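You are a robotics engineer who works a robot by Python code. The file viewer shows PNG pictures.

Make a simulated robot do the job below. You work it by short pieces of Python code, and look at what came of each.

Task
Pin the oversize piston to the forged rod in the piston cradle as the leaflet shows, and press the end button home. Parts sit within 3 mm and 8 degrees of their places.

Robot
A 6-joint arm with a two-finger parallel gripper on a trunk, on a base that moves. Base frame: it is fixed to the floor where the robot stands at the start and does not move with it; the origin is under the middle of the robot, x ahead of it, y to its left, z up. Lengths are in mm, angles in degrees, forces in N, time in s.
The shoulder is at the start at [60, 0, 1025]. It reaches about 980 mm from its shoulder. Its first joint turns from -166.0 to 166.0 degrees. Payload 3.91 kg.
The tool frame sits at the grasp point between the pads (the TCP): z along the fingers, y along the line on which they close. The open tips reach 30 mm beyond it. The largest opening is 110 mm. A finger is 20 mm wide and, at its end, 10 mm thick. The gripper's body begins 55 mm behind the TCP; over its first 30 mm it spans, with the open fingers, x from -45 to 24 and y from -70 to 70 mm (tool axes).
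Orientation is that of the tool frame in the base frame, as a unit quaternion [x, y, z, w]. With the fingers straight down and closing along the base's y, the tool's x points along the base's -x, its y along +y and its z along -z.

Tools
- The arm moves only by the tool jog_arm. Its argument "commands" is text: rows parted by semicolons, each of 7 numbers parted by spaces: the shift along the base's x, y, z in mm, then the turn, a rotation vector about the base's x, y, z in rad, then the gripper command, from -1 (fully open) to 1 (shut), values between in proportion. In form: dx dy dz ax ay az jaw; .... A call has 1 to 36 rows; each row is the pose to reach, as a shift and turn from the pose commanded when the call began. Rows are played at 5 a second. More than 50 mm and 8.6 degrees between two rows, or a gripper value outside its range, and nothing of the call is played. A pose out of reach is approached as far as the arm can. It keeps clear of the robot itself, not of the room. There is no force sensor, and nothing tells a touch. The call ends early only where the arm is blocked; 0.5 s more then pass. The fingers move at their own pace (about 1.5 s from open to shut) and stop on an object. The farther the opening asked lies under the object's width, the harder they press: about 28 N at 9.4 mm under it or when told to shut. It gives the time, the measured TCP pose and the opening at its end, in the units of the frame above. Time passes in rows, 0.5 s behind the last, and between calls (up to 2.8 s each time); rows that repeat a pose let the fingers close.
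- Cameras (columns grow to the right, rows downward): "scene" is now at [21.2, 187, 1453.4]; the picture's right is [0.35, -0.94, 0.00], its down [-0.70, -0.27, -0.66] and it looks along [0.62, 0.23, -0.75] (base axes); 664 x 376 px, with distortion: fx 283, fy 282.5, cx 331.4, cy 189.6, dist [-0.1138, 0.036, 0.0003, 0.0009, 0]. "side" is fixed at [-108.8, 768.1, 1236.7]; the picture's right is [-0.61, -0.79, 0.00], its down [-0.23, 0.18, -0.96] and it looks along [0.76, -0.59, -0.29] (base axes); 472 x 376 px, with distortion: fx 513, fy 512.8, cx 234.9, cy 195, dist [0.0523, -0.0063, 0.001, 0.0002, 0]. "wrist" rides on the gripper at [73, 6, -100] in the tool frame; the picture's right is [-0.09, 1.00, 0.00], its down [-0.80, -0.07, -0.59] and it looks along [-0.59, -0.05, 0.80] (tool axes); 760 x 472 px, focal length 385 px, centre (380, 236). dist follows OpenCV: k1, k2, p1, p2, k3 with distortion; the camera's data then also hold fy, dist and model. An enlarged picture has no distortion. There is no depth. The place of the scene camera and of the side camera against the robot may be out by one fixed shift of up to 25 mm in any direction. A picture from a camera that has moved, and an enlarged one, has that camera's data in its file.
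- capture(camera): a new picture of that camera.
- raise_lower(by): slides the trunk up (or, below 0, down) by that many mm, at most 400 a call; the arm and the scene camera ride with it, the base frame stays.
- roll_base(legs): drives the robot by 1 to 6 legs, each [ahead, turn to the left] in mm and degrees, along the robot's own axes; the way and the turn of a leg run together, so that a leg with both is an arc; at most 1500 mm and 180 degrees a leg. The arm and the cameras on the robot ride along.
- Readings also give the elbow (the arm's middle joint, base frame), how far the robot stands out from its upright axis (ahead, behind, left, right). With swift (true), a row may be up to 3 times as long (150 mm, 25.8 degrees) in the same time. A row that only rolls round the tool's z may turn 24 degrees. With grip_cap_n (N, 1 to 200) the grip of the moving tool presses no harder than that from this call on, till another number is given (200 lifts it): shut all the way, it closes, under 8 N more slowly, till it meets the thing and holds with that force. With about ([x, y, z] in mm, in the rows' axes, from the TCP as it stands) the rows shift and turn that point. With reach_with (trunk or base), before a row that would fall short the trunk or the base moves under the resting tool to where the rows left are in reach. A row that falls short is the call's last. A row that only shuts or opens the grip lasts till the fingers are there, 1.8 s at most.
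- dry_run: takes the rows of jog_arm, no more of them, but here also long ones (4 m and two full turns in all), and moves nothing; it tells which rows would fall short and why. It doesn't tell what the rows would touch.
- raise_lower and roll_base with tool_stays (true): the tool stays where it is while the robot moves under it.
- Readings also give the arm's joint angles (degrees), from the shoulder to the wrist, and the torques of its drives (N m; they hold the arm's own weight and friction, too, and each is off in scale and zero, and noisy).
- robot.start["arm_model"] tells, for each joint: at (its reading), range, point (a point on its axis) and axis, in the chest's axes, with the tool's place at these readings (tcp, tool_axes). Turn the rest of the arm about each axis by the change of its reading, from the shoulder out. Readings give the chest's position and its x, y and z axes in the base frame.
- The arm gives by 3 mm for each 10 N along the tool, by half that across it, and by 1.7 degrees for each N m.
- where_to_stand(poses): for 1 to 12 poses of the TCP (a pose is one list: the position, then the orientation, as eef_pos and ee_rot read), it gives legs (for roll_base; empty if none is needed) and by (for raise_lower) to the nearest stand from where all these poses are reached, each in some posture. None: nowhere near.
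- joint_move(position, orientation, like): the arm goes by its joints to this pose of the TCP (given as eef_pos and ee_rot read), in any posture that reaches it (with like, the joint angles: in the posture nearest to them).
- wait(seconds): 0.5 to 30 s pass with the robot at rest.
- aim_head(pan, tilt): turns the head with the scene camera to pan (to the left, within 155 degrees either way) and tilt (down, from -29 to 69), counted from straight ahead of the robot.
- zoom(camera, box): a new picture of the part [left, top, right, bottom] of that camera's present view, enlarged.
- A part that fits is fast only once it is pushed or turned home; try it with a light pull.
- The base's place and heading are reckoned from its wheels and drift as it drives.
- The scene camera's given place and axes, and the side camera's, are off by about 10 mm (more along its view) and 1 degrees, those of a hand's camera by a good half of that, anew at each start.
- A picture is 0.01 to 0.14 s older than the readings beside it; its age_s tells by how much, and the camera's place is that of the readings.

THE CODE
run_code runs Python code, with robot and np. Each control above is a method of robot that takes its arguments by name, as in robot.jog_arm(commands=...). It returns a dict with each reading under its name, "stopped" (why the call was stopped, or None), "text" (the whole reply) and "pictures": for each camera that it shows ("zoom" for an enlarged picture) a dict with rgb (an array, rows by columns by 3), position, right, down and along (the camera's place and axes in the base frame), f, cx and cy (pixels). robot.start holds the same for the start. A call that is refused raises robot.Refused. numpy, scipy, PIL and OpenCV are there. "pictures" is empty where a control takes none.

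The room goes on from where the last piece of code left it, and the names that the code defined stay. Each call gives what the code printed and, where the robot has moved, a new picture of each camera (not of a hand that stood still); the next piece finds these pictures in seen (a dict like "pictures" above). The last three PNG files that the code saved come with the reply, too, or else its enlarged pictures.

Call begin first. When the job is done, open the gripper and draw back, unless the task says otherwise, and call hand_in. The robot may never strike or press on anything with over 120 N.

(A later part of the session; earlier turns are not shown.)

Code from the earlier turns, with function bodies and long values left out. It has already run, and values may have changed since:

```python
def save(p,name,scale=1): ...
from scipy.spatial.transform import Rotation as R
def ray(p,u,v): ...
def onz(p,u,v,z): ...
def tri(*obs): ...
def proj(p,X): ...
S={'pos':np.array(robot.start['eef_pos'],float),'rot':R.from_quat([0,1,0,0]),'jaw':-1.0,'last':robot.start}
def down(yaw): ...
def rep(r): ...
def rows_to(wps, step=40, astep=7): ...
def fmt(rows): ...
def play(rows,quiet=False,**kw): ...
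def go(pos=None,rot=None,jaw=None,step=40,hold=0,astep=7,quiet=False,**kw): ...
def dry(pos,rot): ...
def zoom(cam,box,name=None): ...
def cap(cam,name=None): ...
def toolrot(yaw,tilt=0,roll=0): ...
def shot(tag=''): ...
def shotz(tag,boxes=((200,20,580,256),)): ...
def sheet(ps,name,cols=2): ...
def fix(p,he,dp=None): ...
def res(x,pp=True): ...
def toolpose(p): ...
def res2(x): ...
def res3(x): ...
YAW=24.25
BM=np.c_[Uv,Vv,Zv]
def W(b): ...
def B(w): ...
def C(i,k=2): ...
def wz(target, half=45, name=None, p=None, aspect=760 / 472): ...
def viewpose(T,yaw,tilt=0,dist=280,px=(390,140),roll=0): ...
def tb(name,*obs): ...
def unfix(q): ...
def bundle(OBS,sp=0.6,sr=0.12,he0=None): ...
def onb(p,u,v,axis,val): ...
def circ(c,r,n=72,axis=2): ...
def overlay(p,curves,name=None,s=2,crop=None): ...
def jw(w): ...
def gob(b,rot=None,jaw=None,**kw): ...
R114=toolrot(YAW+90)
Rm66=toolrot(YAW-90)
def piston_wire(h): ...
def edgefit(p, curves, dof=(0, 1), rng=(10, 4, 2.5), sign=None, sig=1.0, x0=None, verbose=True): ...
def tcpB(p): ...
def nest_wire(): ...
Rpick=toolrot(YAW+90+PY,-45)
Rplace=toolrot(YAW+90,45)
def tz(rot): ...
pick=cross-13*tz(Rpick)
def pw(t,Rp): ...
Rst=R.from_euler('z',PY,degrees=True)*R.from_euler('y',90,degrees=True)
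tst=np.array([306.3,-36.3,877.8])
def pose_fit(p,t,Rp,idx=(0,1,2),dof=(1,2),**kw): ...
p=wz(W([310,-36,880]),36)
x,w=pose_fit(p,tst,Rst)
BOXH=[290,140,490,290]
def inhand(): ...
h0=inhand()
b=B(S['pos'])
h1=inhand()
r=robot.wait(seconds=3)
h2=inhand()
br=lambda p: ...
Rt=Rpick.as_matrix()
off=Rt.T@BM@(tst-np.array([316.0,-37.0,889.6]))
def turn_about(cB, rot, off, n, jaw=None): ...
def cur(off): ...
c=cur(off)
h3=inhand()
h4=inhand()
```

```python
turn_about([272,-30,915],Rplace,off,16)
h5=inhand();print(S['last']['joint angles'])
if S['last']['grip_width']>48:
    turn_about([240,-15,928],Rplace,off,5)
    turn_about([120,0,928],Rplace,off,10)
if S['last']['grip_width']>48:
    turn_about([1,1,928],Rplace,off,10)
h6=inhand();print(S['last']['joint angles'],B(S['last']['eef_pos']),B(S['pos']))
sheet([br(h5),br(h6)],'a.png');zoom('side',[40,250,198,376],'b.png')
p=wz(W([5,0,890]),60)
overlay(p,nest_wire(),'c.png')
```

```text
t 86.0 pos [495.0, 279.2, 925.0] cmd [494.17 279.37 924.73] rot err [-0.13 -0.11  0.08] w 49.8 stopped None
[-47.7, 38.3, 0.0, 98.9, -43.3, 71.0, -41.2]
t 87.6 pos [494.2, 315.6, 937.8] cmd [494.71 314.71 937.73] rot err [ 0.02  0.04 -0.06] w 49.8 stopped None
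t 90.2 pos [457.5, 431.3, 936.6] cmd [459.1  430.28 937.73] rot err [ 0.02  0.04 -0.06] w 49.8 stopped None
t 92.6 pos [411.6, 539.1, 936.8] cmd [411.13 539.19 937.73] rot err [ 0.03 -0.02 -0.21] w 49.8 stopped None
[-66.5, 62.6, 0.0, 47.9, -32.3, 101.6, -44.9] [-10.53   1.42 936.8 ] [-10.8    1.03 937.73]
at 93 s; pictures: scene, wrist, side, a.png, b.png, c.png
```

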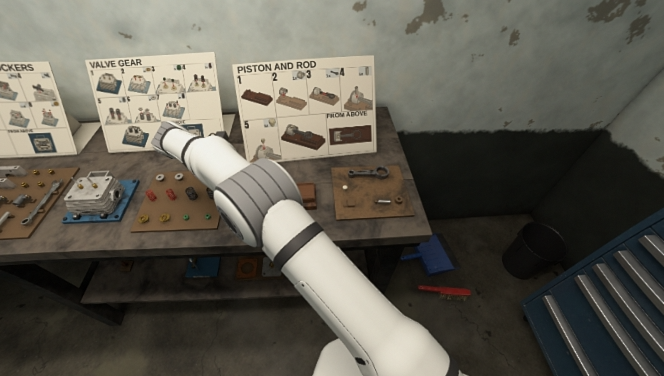

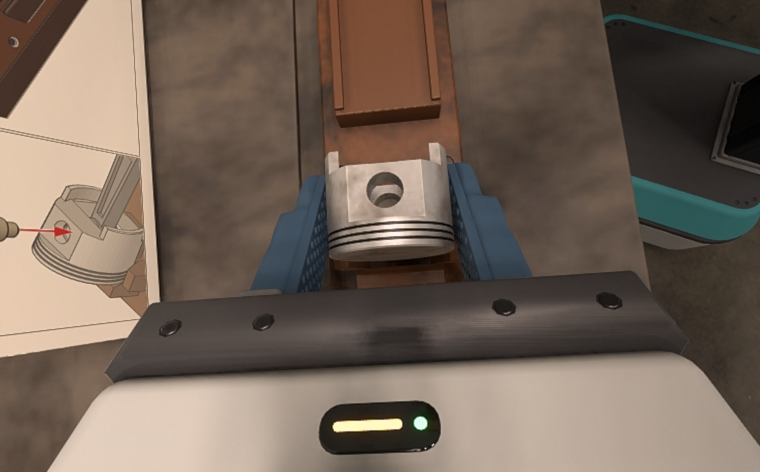

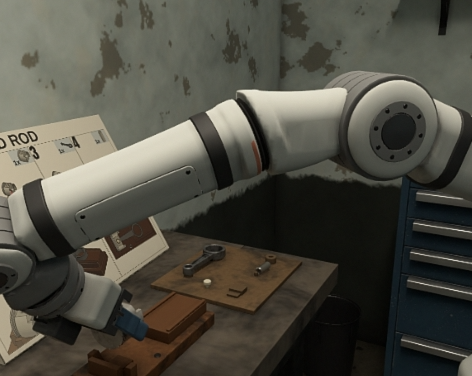

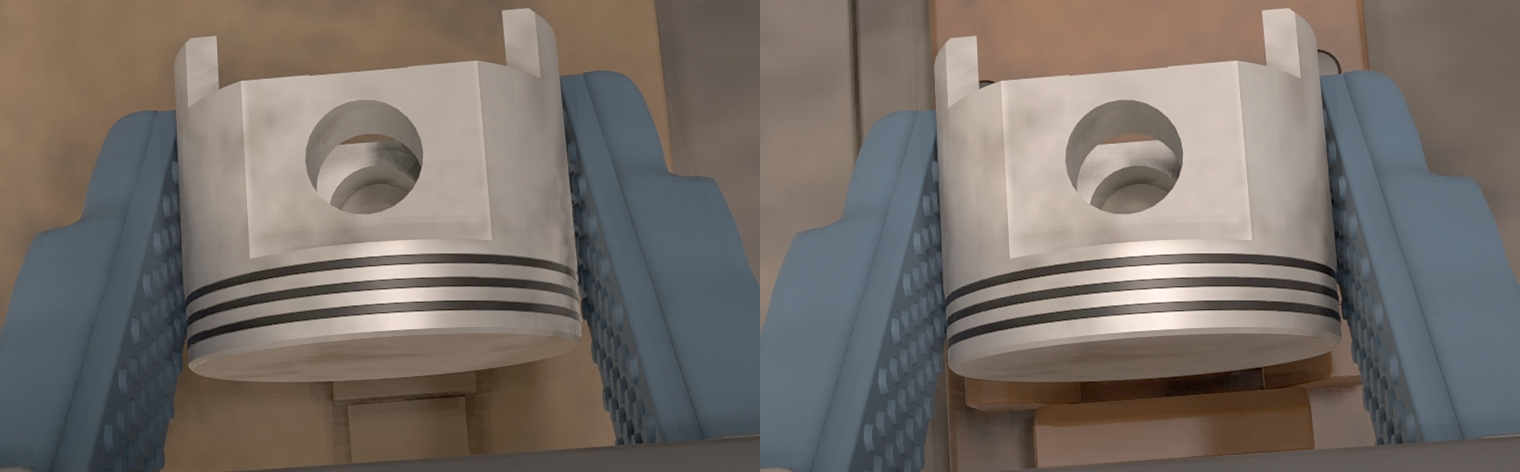

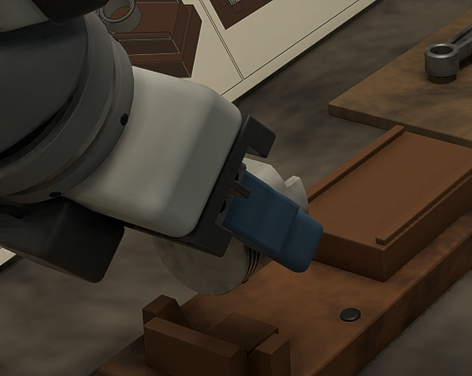

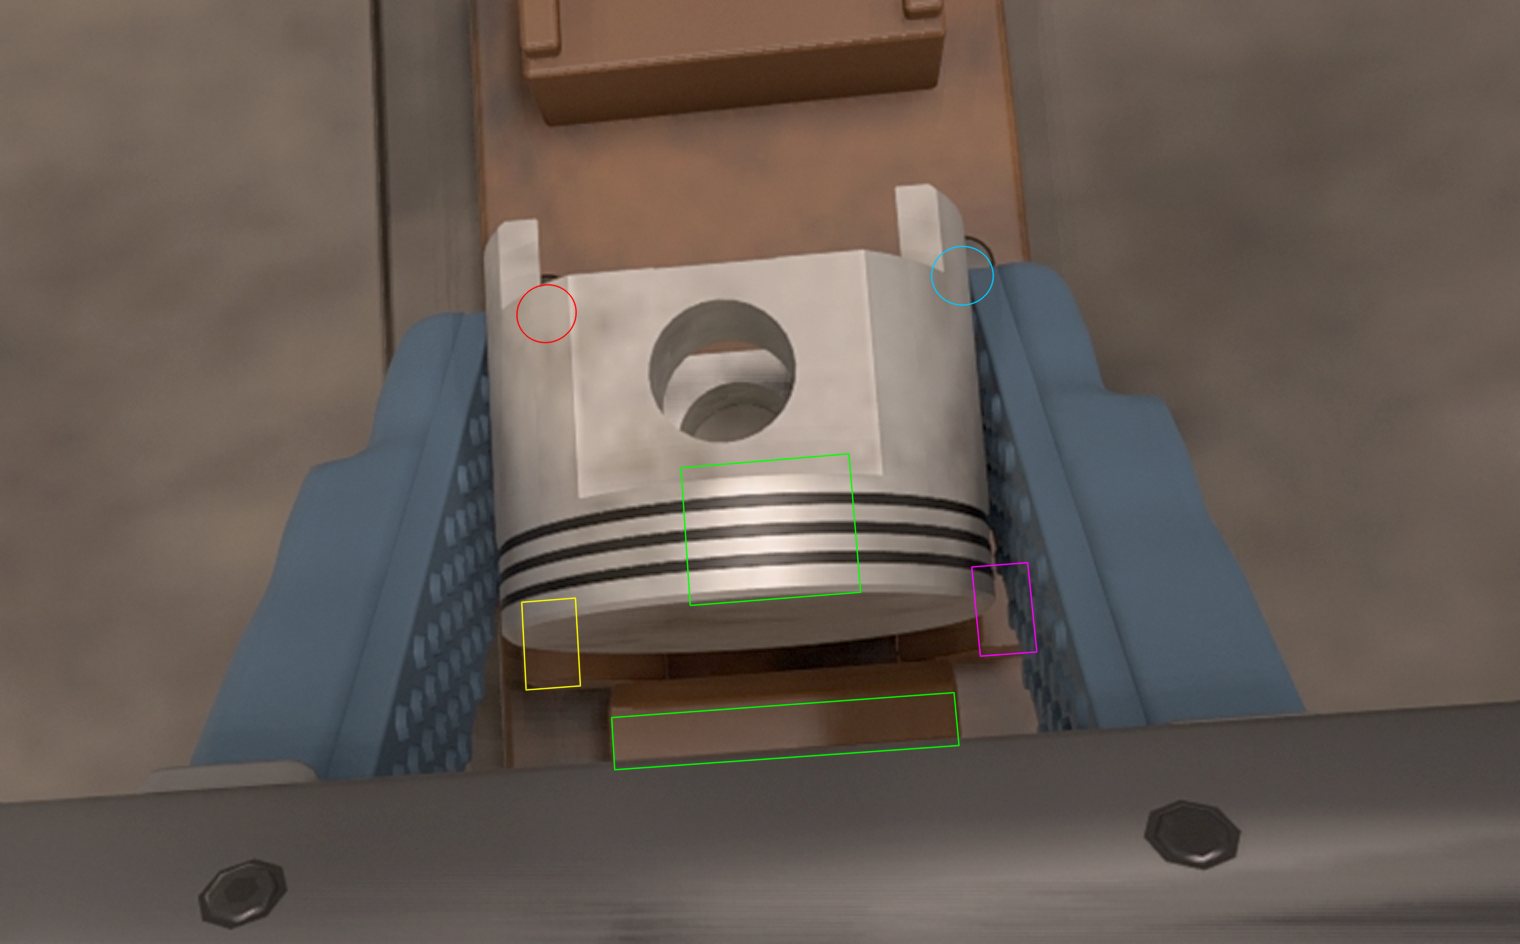

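```python
def bed_wire():
    L=[np.array([[61.9,-28.0,887.3],[61.9,28.0,887.3]]),np.array([[61.7,-28.0,870.6],[61.7,28.0,870.6]])]
    return L
def rel(name=None):
    p=wz(W([8,0,895]),60)
    nw=nest_wire()
    xc=edgefit(p,[nw[5][[3,0,1,2]],np.array([[-21.4,-21.6,884.2],[-21.4,21.1,884.2]])[:0].reshape(0,3) if False else bed_wire()[1]],rng=(8,3,2))
    t,Rt=toolpose(unfix(p));tp=B(t+Rt@off)
    xp,w=pose_fit(p,tp,R.identity(),idx=(0,1),dof=(0,1))
    print('piston centre rel. cradle',tp+xp-xc,'cmd',cur(off))
    if name: overlay(p,[c+xc for c in nw+bed_wire()]+w,name)
    return tp+xp-xc
e=rel()
c=cur(off)
turn_about([c[0]-e[0]+0.3,c[1]-e[1]-0.15,914],Rplace,off,4)
e=rel('a.png');zoom('side',[40,280,160,376],'b.png')
```

```text
shift [1.46 0.04 0.  ] median resid px 0.5
shift [0.53 0.01 0.  ] median resid px 0.69
piston centre rel. cradle [  0.67   1.24 928.32] cmd [  1.   1. 928.]
t 94.0 pos [408.5, 539.5, 923.9] cmd [409.71 538.96 923.73] rot err [-0.    0.01 -0.12] w 49.8 stopped None
shift [-1.1  -1.44  0.  ] median resid px 0.25
shift [ 0.58 -0.    0.  ] median resid px 0.67
piston centre rel. cradle [  0.24  -0.38 914.28] cmd [  0.63  -0.39 914.  ]
at 94 s; pictures: scene, wrist, side, a.png, b.png
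```

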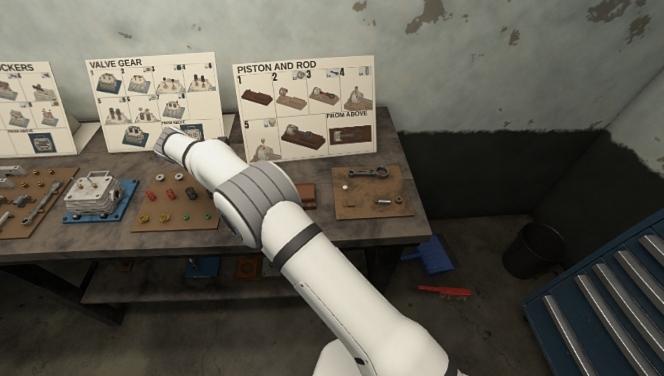

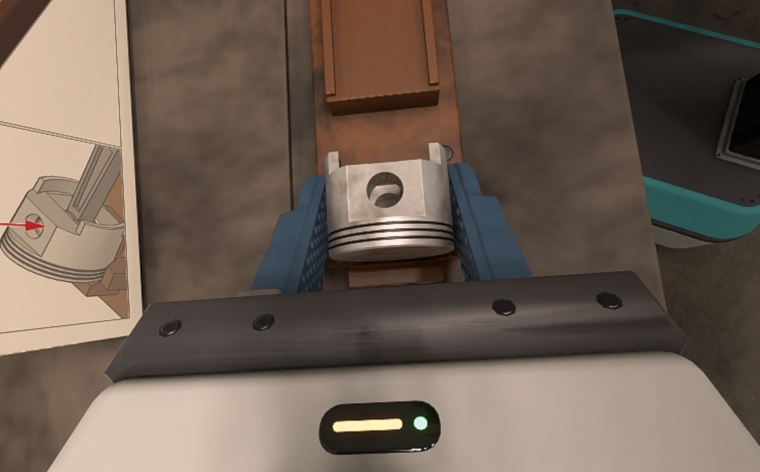

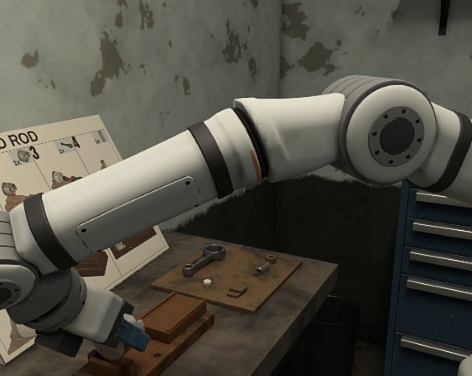

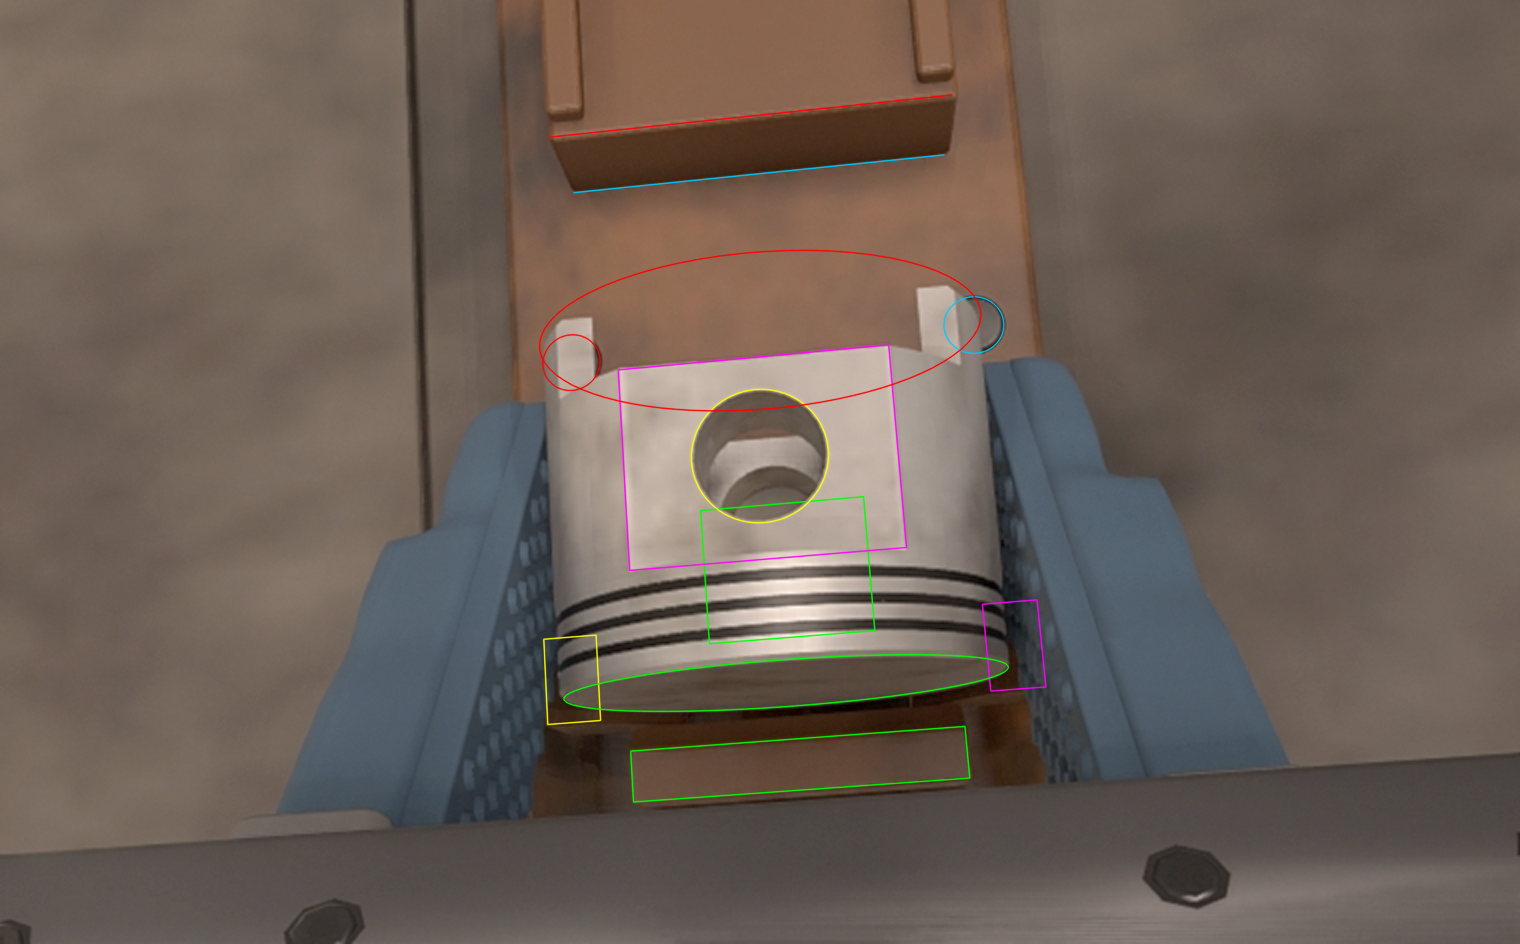

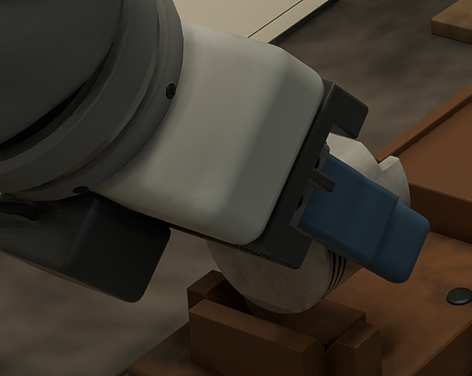

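```python
c=cur(off)
for zz in (904,899,897,895.8,895.0):
    r=go(W([c[0],c[1]+0.15,zz])-Rplace.apply(off),step=2.5,hold=2,quiet=True)
    print(zz,B(r['eef_pos'])-B(S['pos']),r['joint torques'],r['grip_width'])
    if zz in(899,895.0): e=rel('a.png' if zz<896 else None)
h7=inhand();sheet([br(h6),br(h7)],'c.png')
zoom('side',[60,300,155,376],'b.png')
```

```text
904 [-0.88 -0.54  0.57] [-0.12, -27.12, 1.1, -10.41, -0.48, 0.48, -0.02] 49.8
899 [-1.94  0.27 -0.23] [0.0, -27.96, 1.03, -9.91, -0.5, 0.49, -0.05] 49.8
shift [ 0.92 -0.16  0.  ] median resid px 0.5
shift [0.57 0.01 0.  ] median resid px 0.61
piston centre rel. cradle [ -0.01   0.22 899.7 ] cmd [  0.63  -0.24 899.  ]
897 [-0.98 -0.05 -1.23] [0.08, -27.43, 0.98, -10.35, -0.55, 0.5, -0.04] 49.8
895.8 [-1.12 -1.09  0.37] [0.02, -27.72, 1.04, -10.31, -0.49, 0.54, -0.07] 49.8
895.0 [-0.87 -0.76  0.57] [0.4, -26.86, 1.08, -9.61, -0.48, 0.37, -0.08] 49.8
shift [-0.42 -0.83  0.  ] median resid px 0.25
shift [0.59 0.01 0.  ] median resid px 0.61
piston centre rel. cradle [  0.99   0.04 895.07] cmd [  0.63  -0.24 895.  ]
at 99 s; pictures: scene, wrist, side, a.png, c.png, b.png
```

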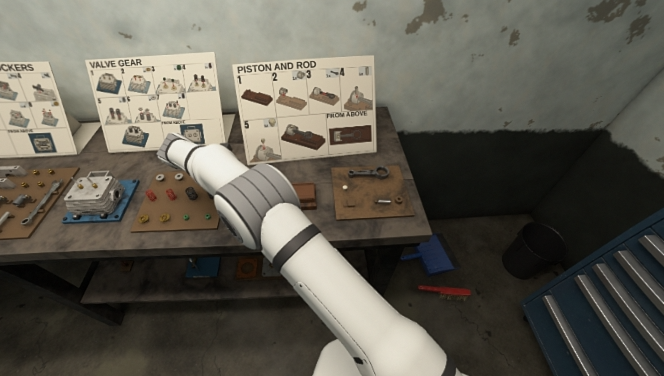

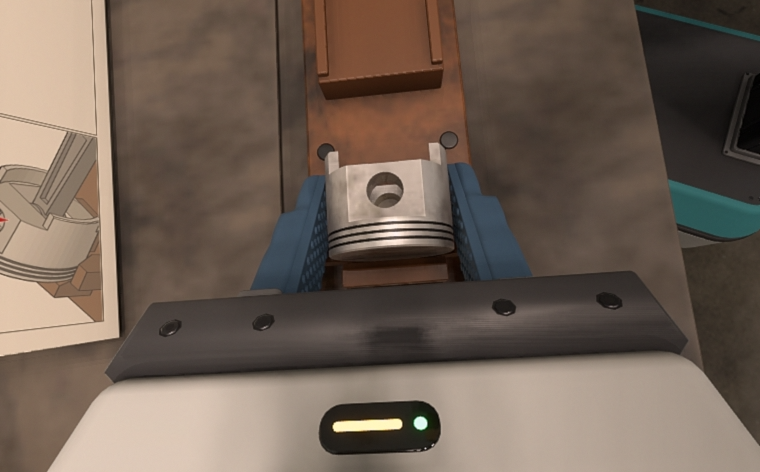

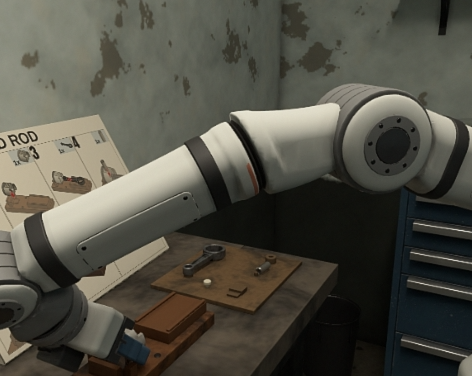

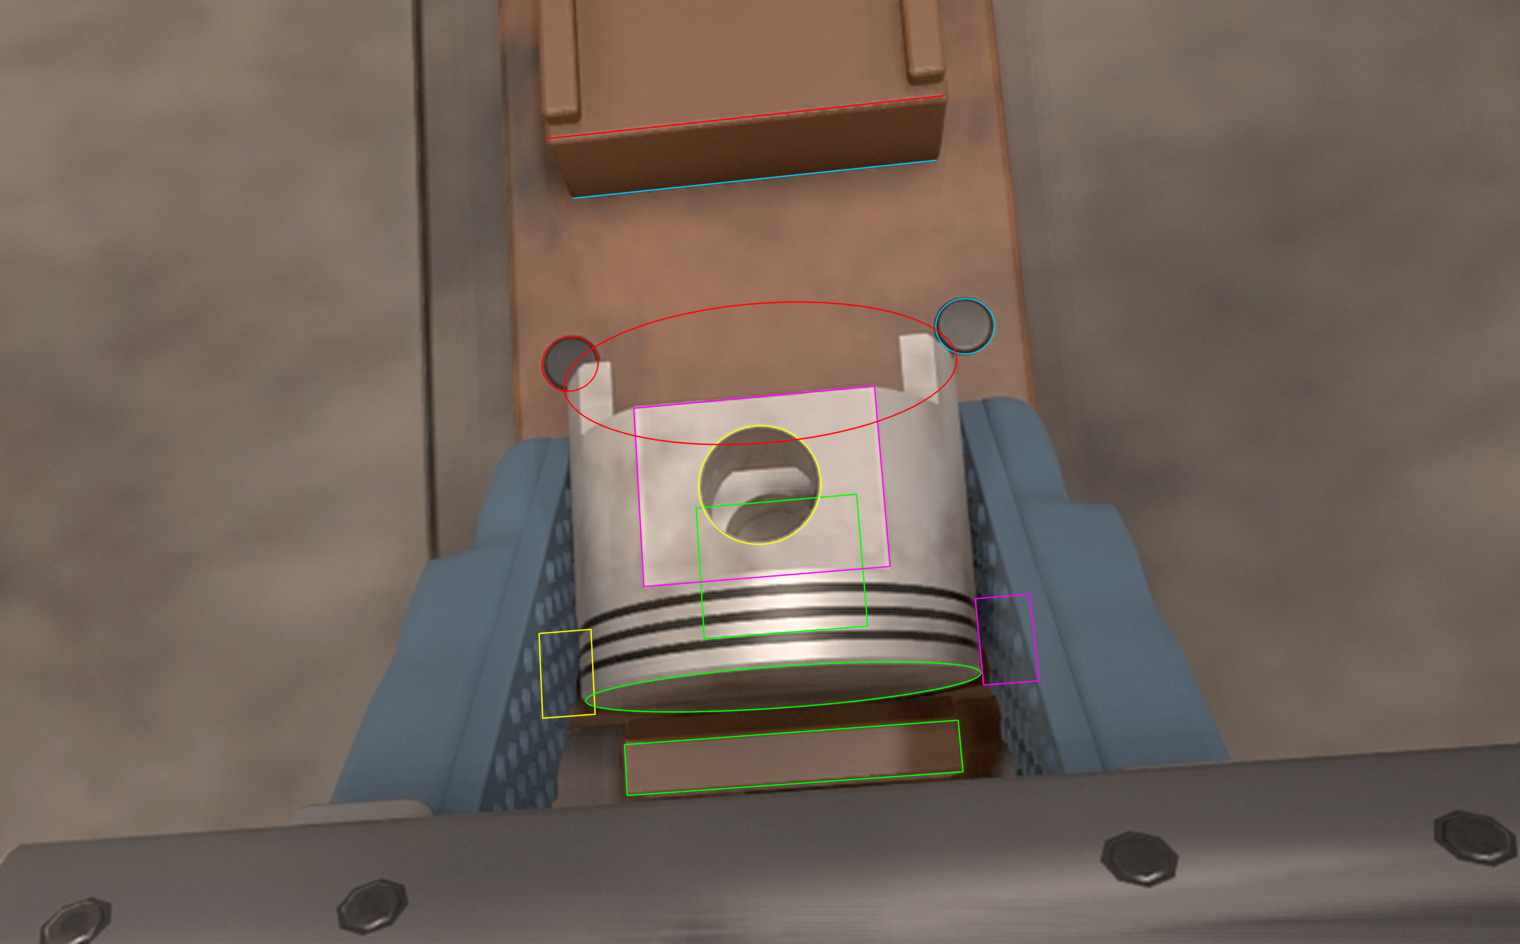

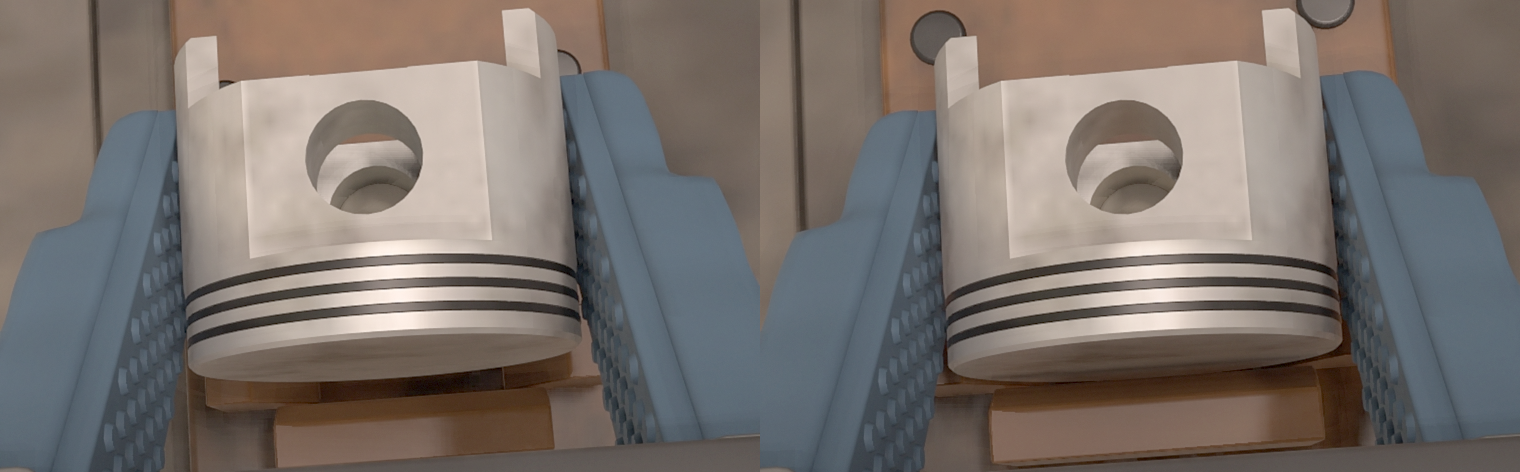

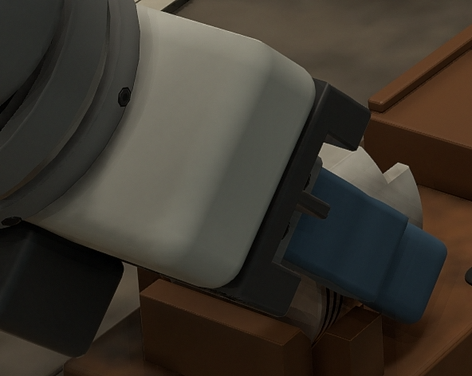

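```python
go(W([c[0],c[1]+0.15,895.4])-Rplace.apply(off),quiet=True)
go(jaw=jw(50),hold=2,quiet=True);go(jaw=jw(64),hold=3,quiet=True)
b=B(S['pos']);print(S['last']['grip_width'])
gob(b+[-6,0,12],step=4,quiet=True)
gob(b+[-10,0,60],step=15,hold=1)
gob([20,0,985],R114,jaw=-1,hold=3)
p=wz(W([10,0,895]),45);K={'a':p}
nw=nest_wire()
xc=edgefit(p,[nw[1],nw[2]],rng=(8,3,2))
xp,w=pose_fit(p,np.array([0.5,0,894.9])+xc,R.identity(),idx=(0,1),dof=(0,1))
print('piston',np.array([0.5,0,894.9])+xp)
overlay(p,[c+xc for c in nw+bed_wire()]+w,'a.png')
zoom('side',[60,300,155,376],'b.png')
```

```text
64.1
t 103.6 B meas [-21.84   0.16 964.5 ] cmd [-21.17  -0.21 965.13] roterr(B) [-0.06 -0.04 -0.24] w 64.1 stop None
t 105.7 B meas [ 21.03   0.14 986.7 ] cmd [ 20.  -0. 985.] roterr(B) [ 0.32 -0.07  0.09] w 110.1 stop None
shift [-0.76  0.91  0.  ] median resid px 0.68
shift [-0.1   0.39  0.  ] median resid px 0.73
piston [  0.4    0.39 894.9 ]
at 106 s; pictures: scene, wrist, side, a.png, b.png
```

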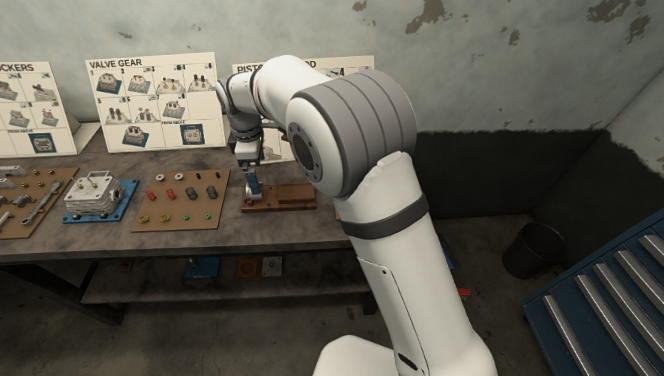

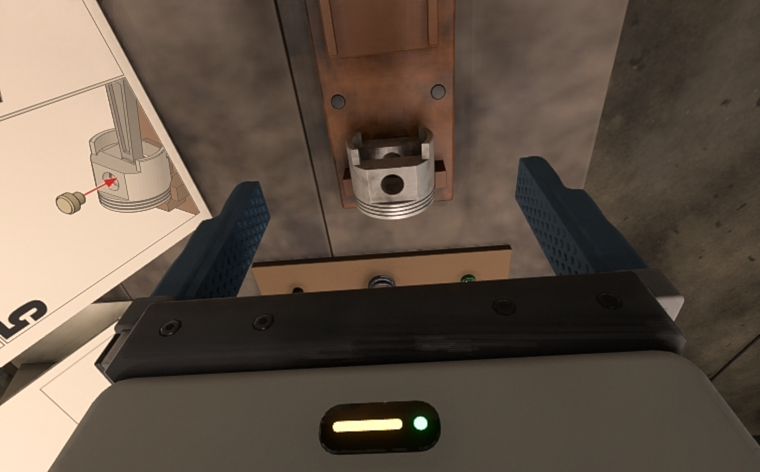

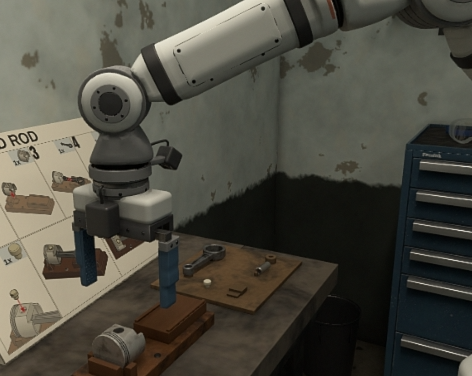

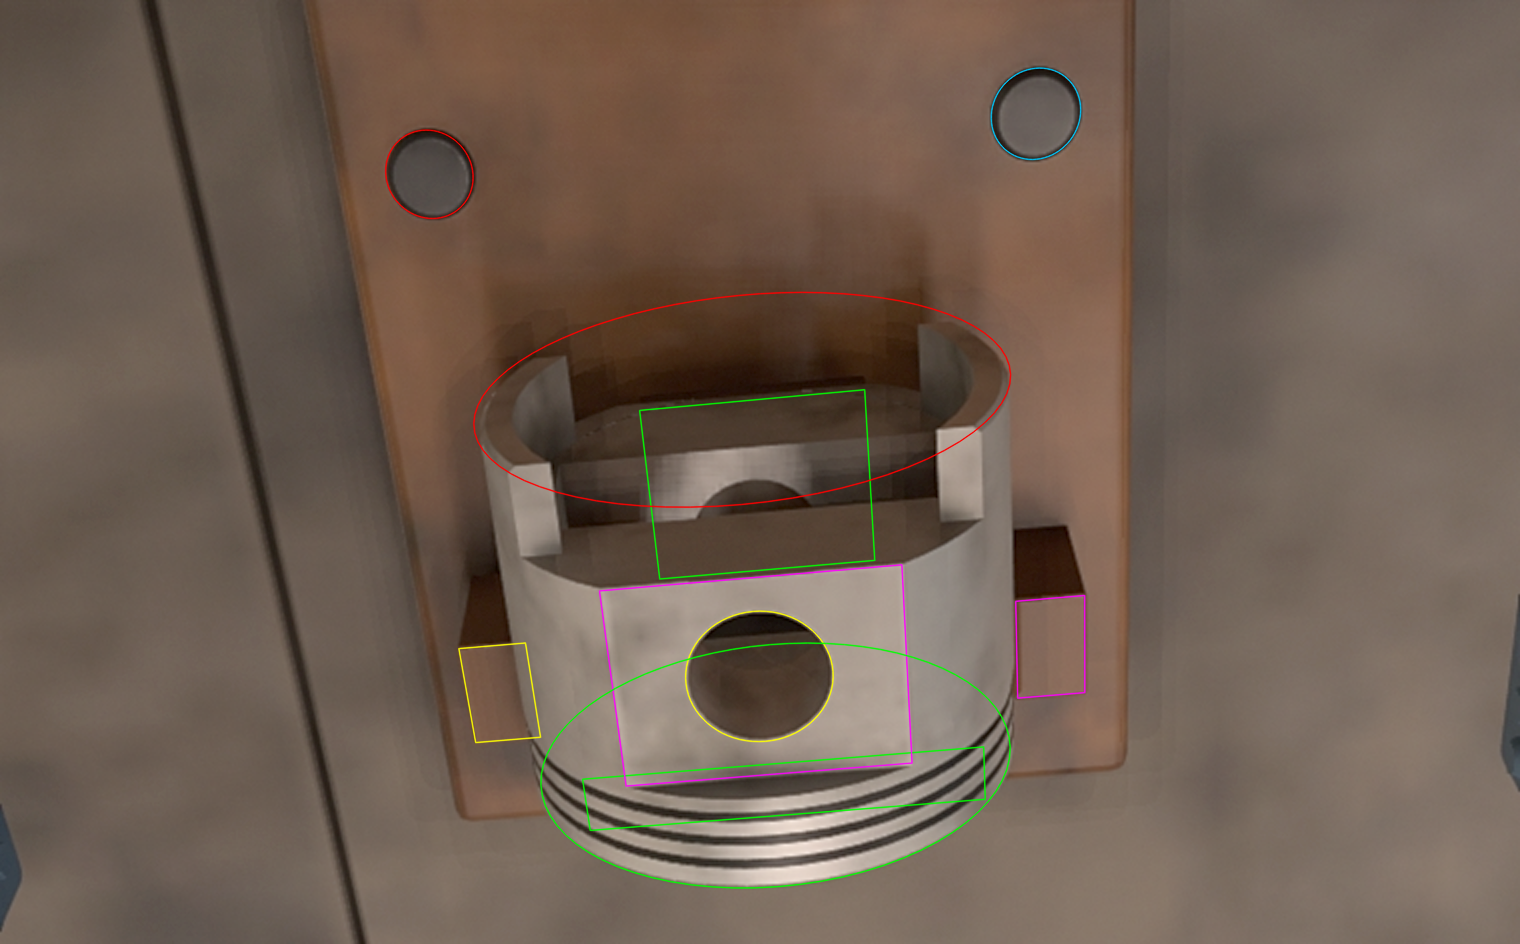

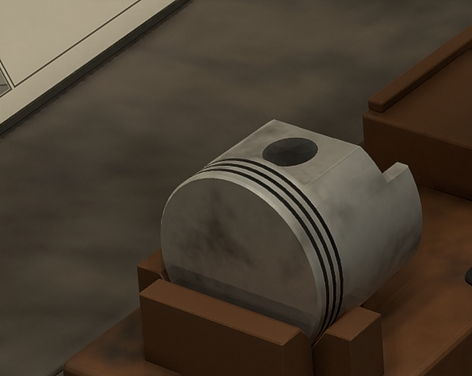

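```python
gob([200,40,990],toolrot(YAW+10),jw(40),quiet=True)
gob([333,73,945],Rm66,jw(40),hold=3)
print(S['last']['joint angles'])
def rod_wire(s,yaw=0):
    Rr=R.from_euler('z',yaw,degrees=True)
    L=[circ([0,0,-.5],6.75),circ([0,0,-.7],9.8),circ([91.8,0,-.6],16),circ([91.8,0,-.7],22)]
    return [np.asarray(s)+Rr.apply(c) for c in L]
p=wz(W([320,73,876]),62)
w=rod_wire([273.3,73.1,876.7])
overlay(p,w,'a.png')
```

```text
t 112.3 B meas [331.62  72.9  944.3 ] cmd [333.  73. 945.] roterr(B) [-0.06  0.1   0.09] w 39.5 stop None
[-24.6, 38.7, 0.0, 83.1, 0.2, 58.2, 90.1]
at 112 s; pictures: scene, wrist, side, a.png
```

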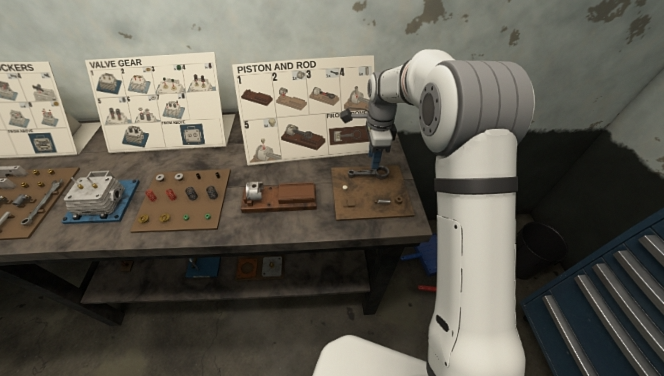

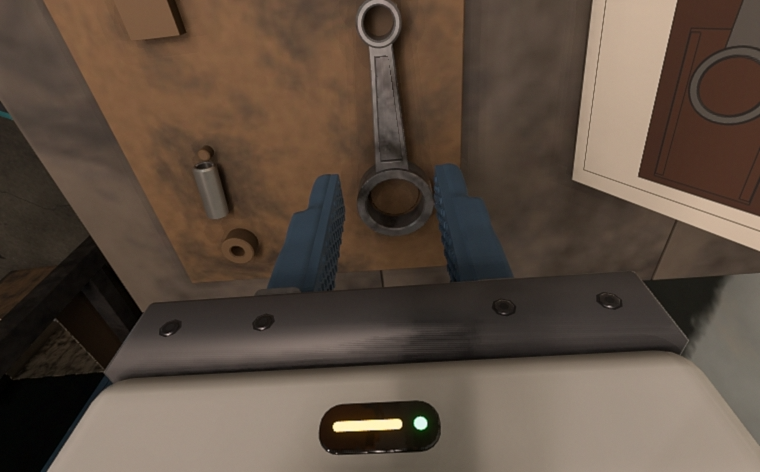

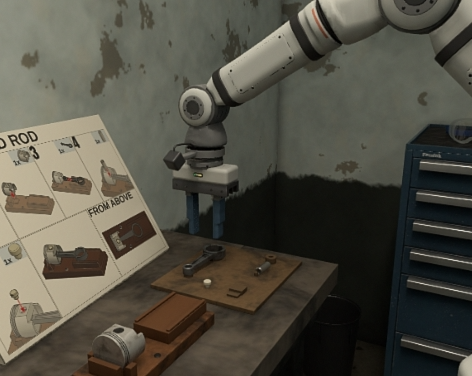

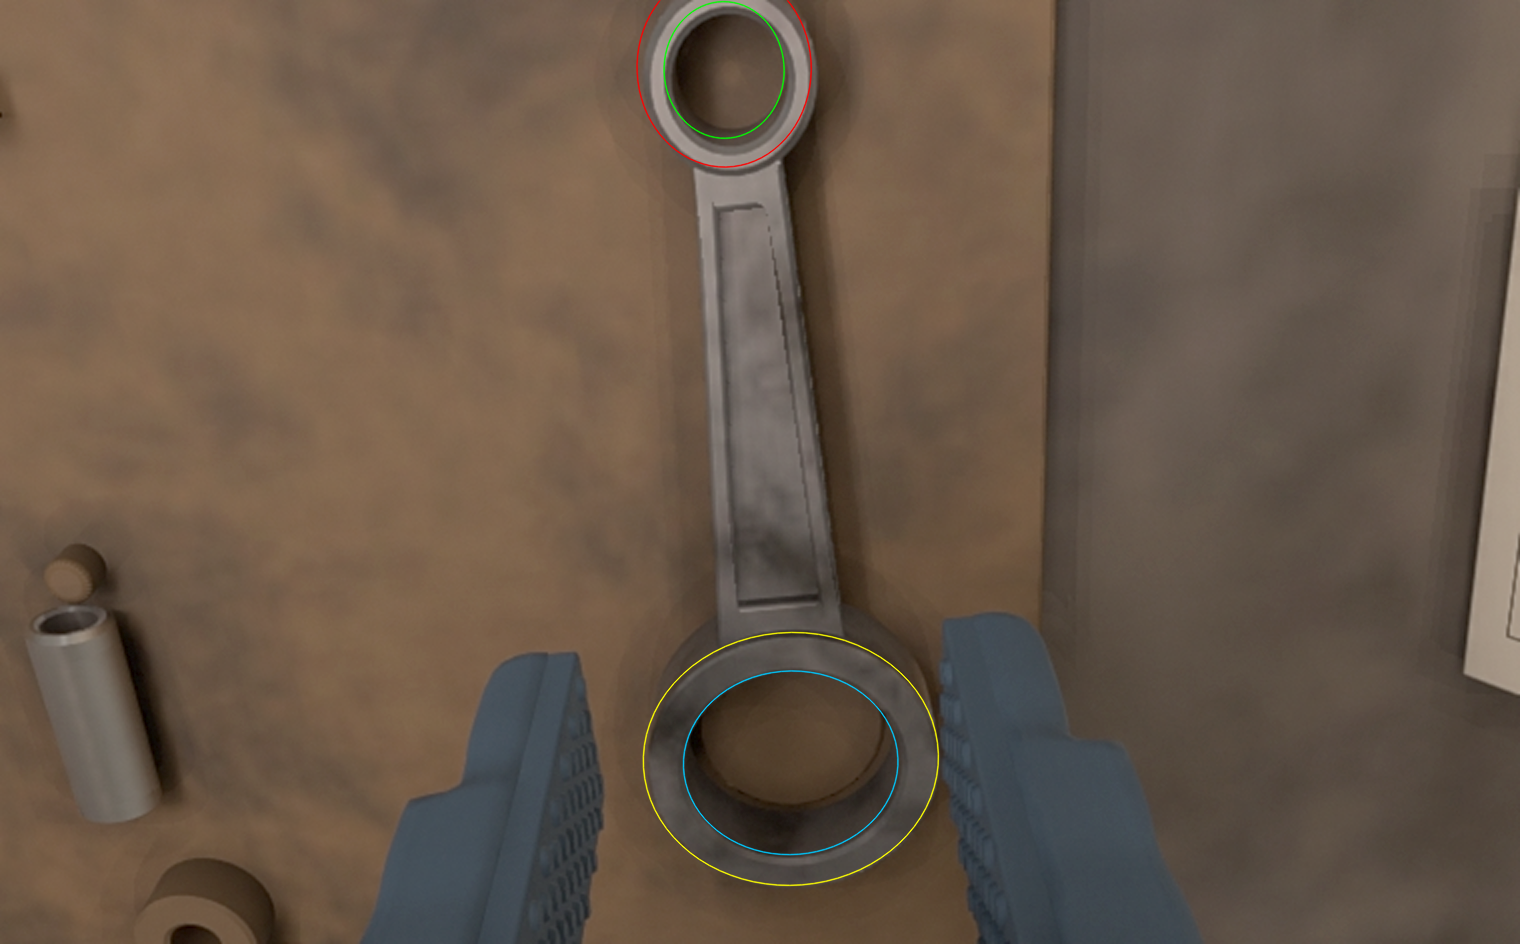

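```python
gob([333.3,73.3,905],jaw=jw(32),step=15,hold=2)
gob([333.3,73.3,894.8],step=5,hold=2)
p=wz(W([315,73,876]),55)
xs=edgefit(p,w[:2],rng=(10,4,2));xb=edgefit(p,w[2:],rng=(10,4,2));print('tcp',tcpB(p),tcpB(p)-xs,tcpB(p)-xb)
overlay(p,[w[0]+xs,w[1]+xs,w[2]+xb,w[3]+xb],'a.png')
zoom('side',[170,228,250,292],'b.png')
```

```text
t 113.4 B meas [333.61  72.44 903.7 ] cmd [333.3  73.3 905. ] roterr(B) [-0.06  0.1   0.09] w 31.8 stop None
t 114.5 B meas [332.76  72.5  893.7 ] cmd [333.3  73.3 894.8] roterr(B) [-0.06  0.1   0.09] w 31.8 stop None
shift [0.91 1.34 0.  ] median resid px 1.23
shift [1.09 0.8  0.  ] median resid px 0.91
tcp [333.91  72.17 895.31] [333.    70.83 895.31] [332.82  71.36 895.31]
at 115 s; pictures: scene, wrist, side, a.png, b.png
```

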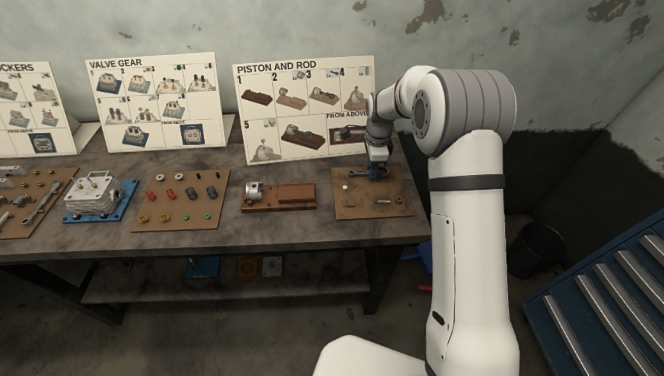

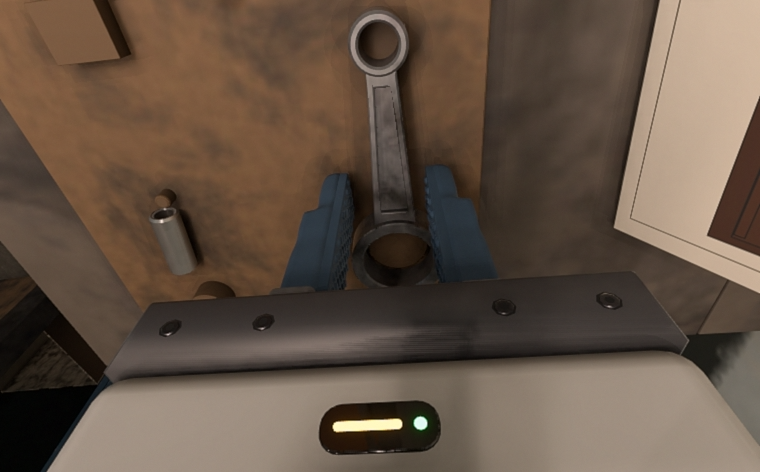

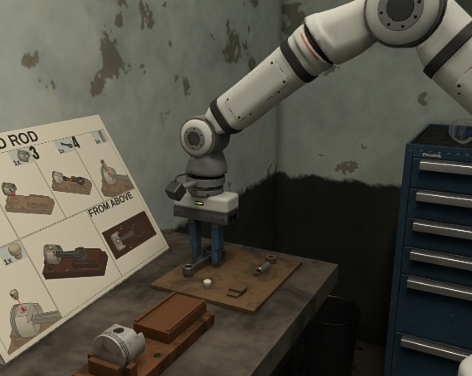

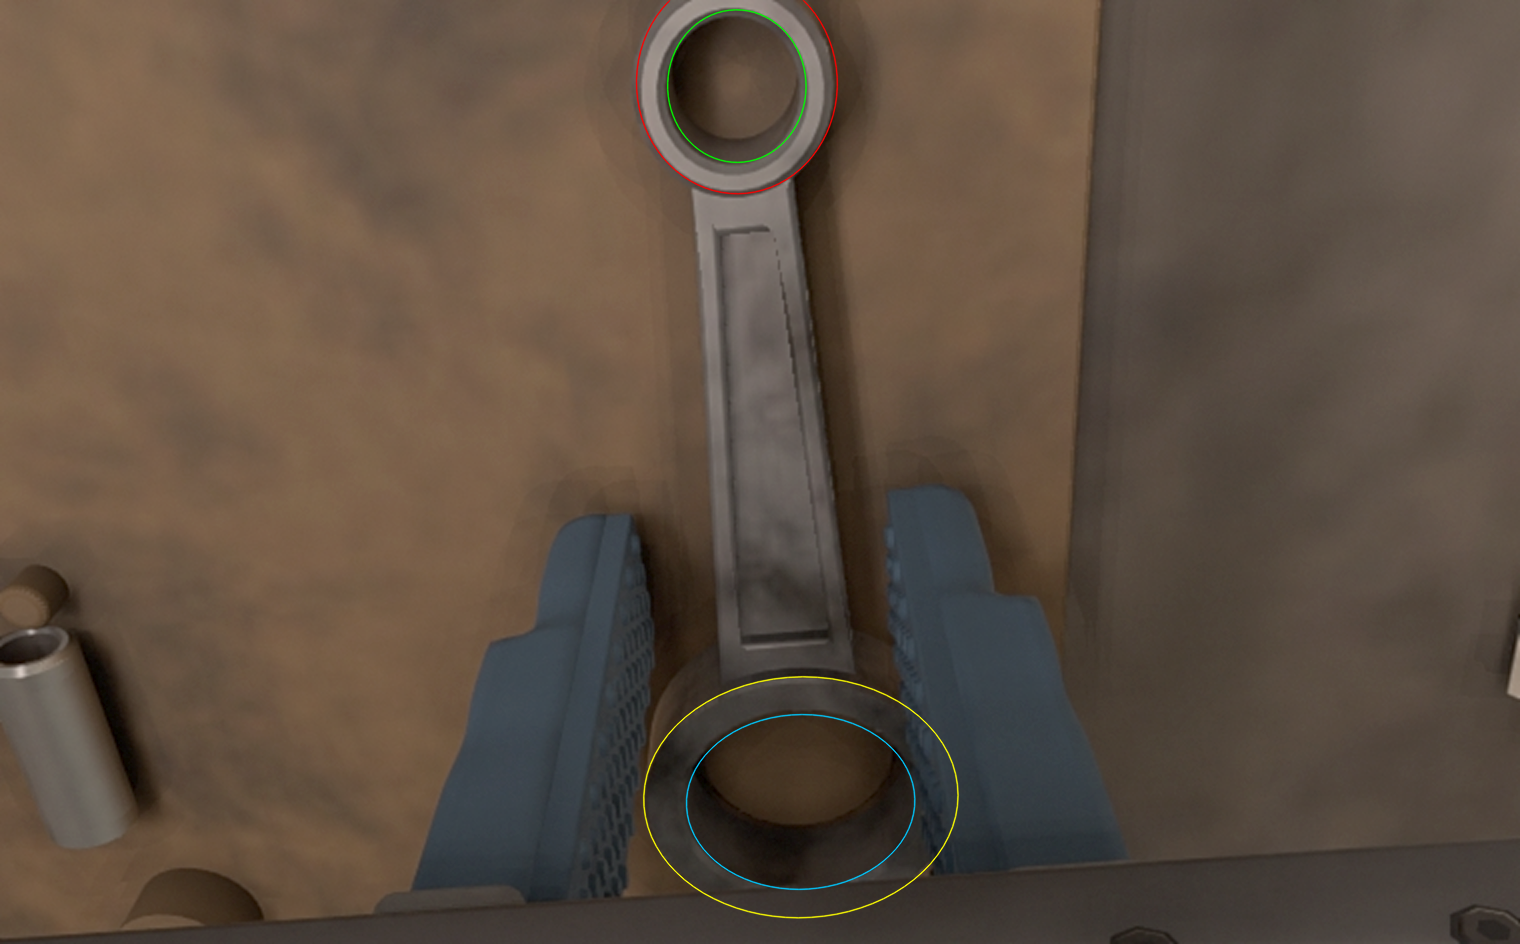

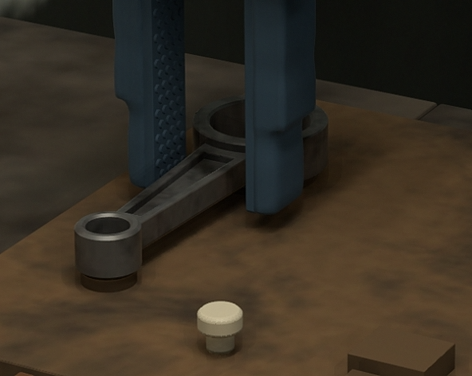

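```python
gob([333.3,75.0,895.2],hold=2)
go(jaw=jw(23),hold=2,quiet=True)
gob(B(S['pos']),jaw=1,hold=4)
BOXH=[230,0,560,290]
h0=inhand();pr0=wz(W([315,73,876]),62);print(tcpB(pr0))
b=B(S['pos'])
gob(b+[0,0,4],step=1.5,hold=3)
h1=inhand()
r=robot.wait(seconds=3);print(r['grip_width'])
h2=inhand()
df=lambda a,b:np.clip(np.abs(a['rgb'].astype(int)-b['rgb'])*6,0,255).astype(np.uint8)
sheet([br(h0),br(h2),df(h0,h1),df(h1,h2)],'a.png')
zoom('side',[170,228,250,292],'b.png')
```

```text
t 115.2 B meas [332.91  75.28 895.  ] cmd [333.3  75.  895.2] roterr(B) [-0.06  0.1   0.09] w 31.8 stop None
t 118.0 B meas [332.58  75.76 894.8 ] cmd [333.3  75.  895.2] roterr(B) [-0.06  0.1   0.09] w 16.8 stop None
[333.62  74.66 893.91]
t 119.3 B meas [333.96  74.92 898.4 ] cmd [333.3  75.  899.2] roterr(B) [-0.06  0.1   0.09] w 16.8 stop None
16.8
at 122 s; pictures: scene, wrist, side, a.png, b.png
```

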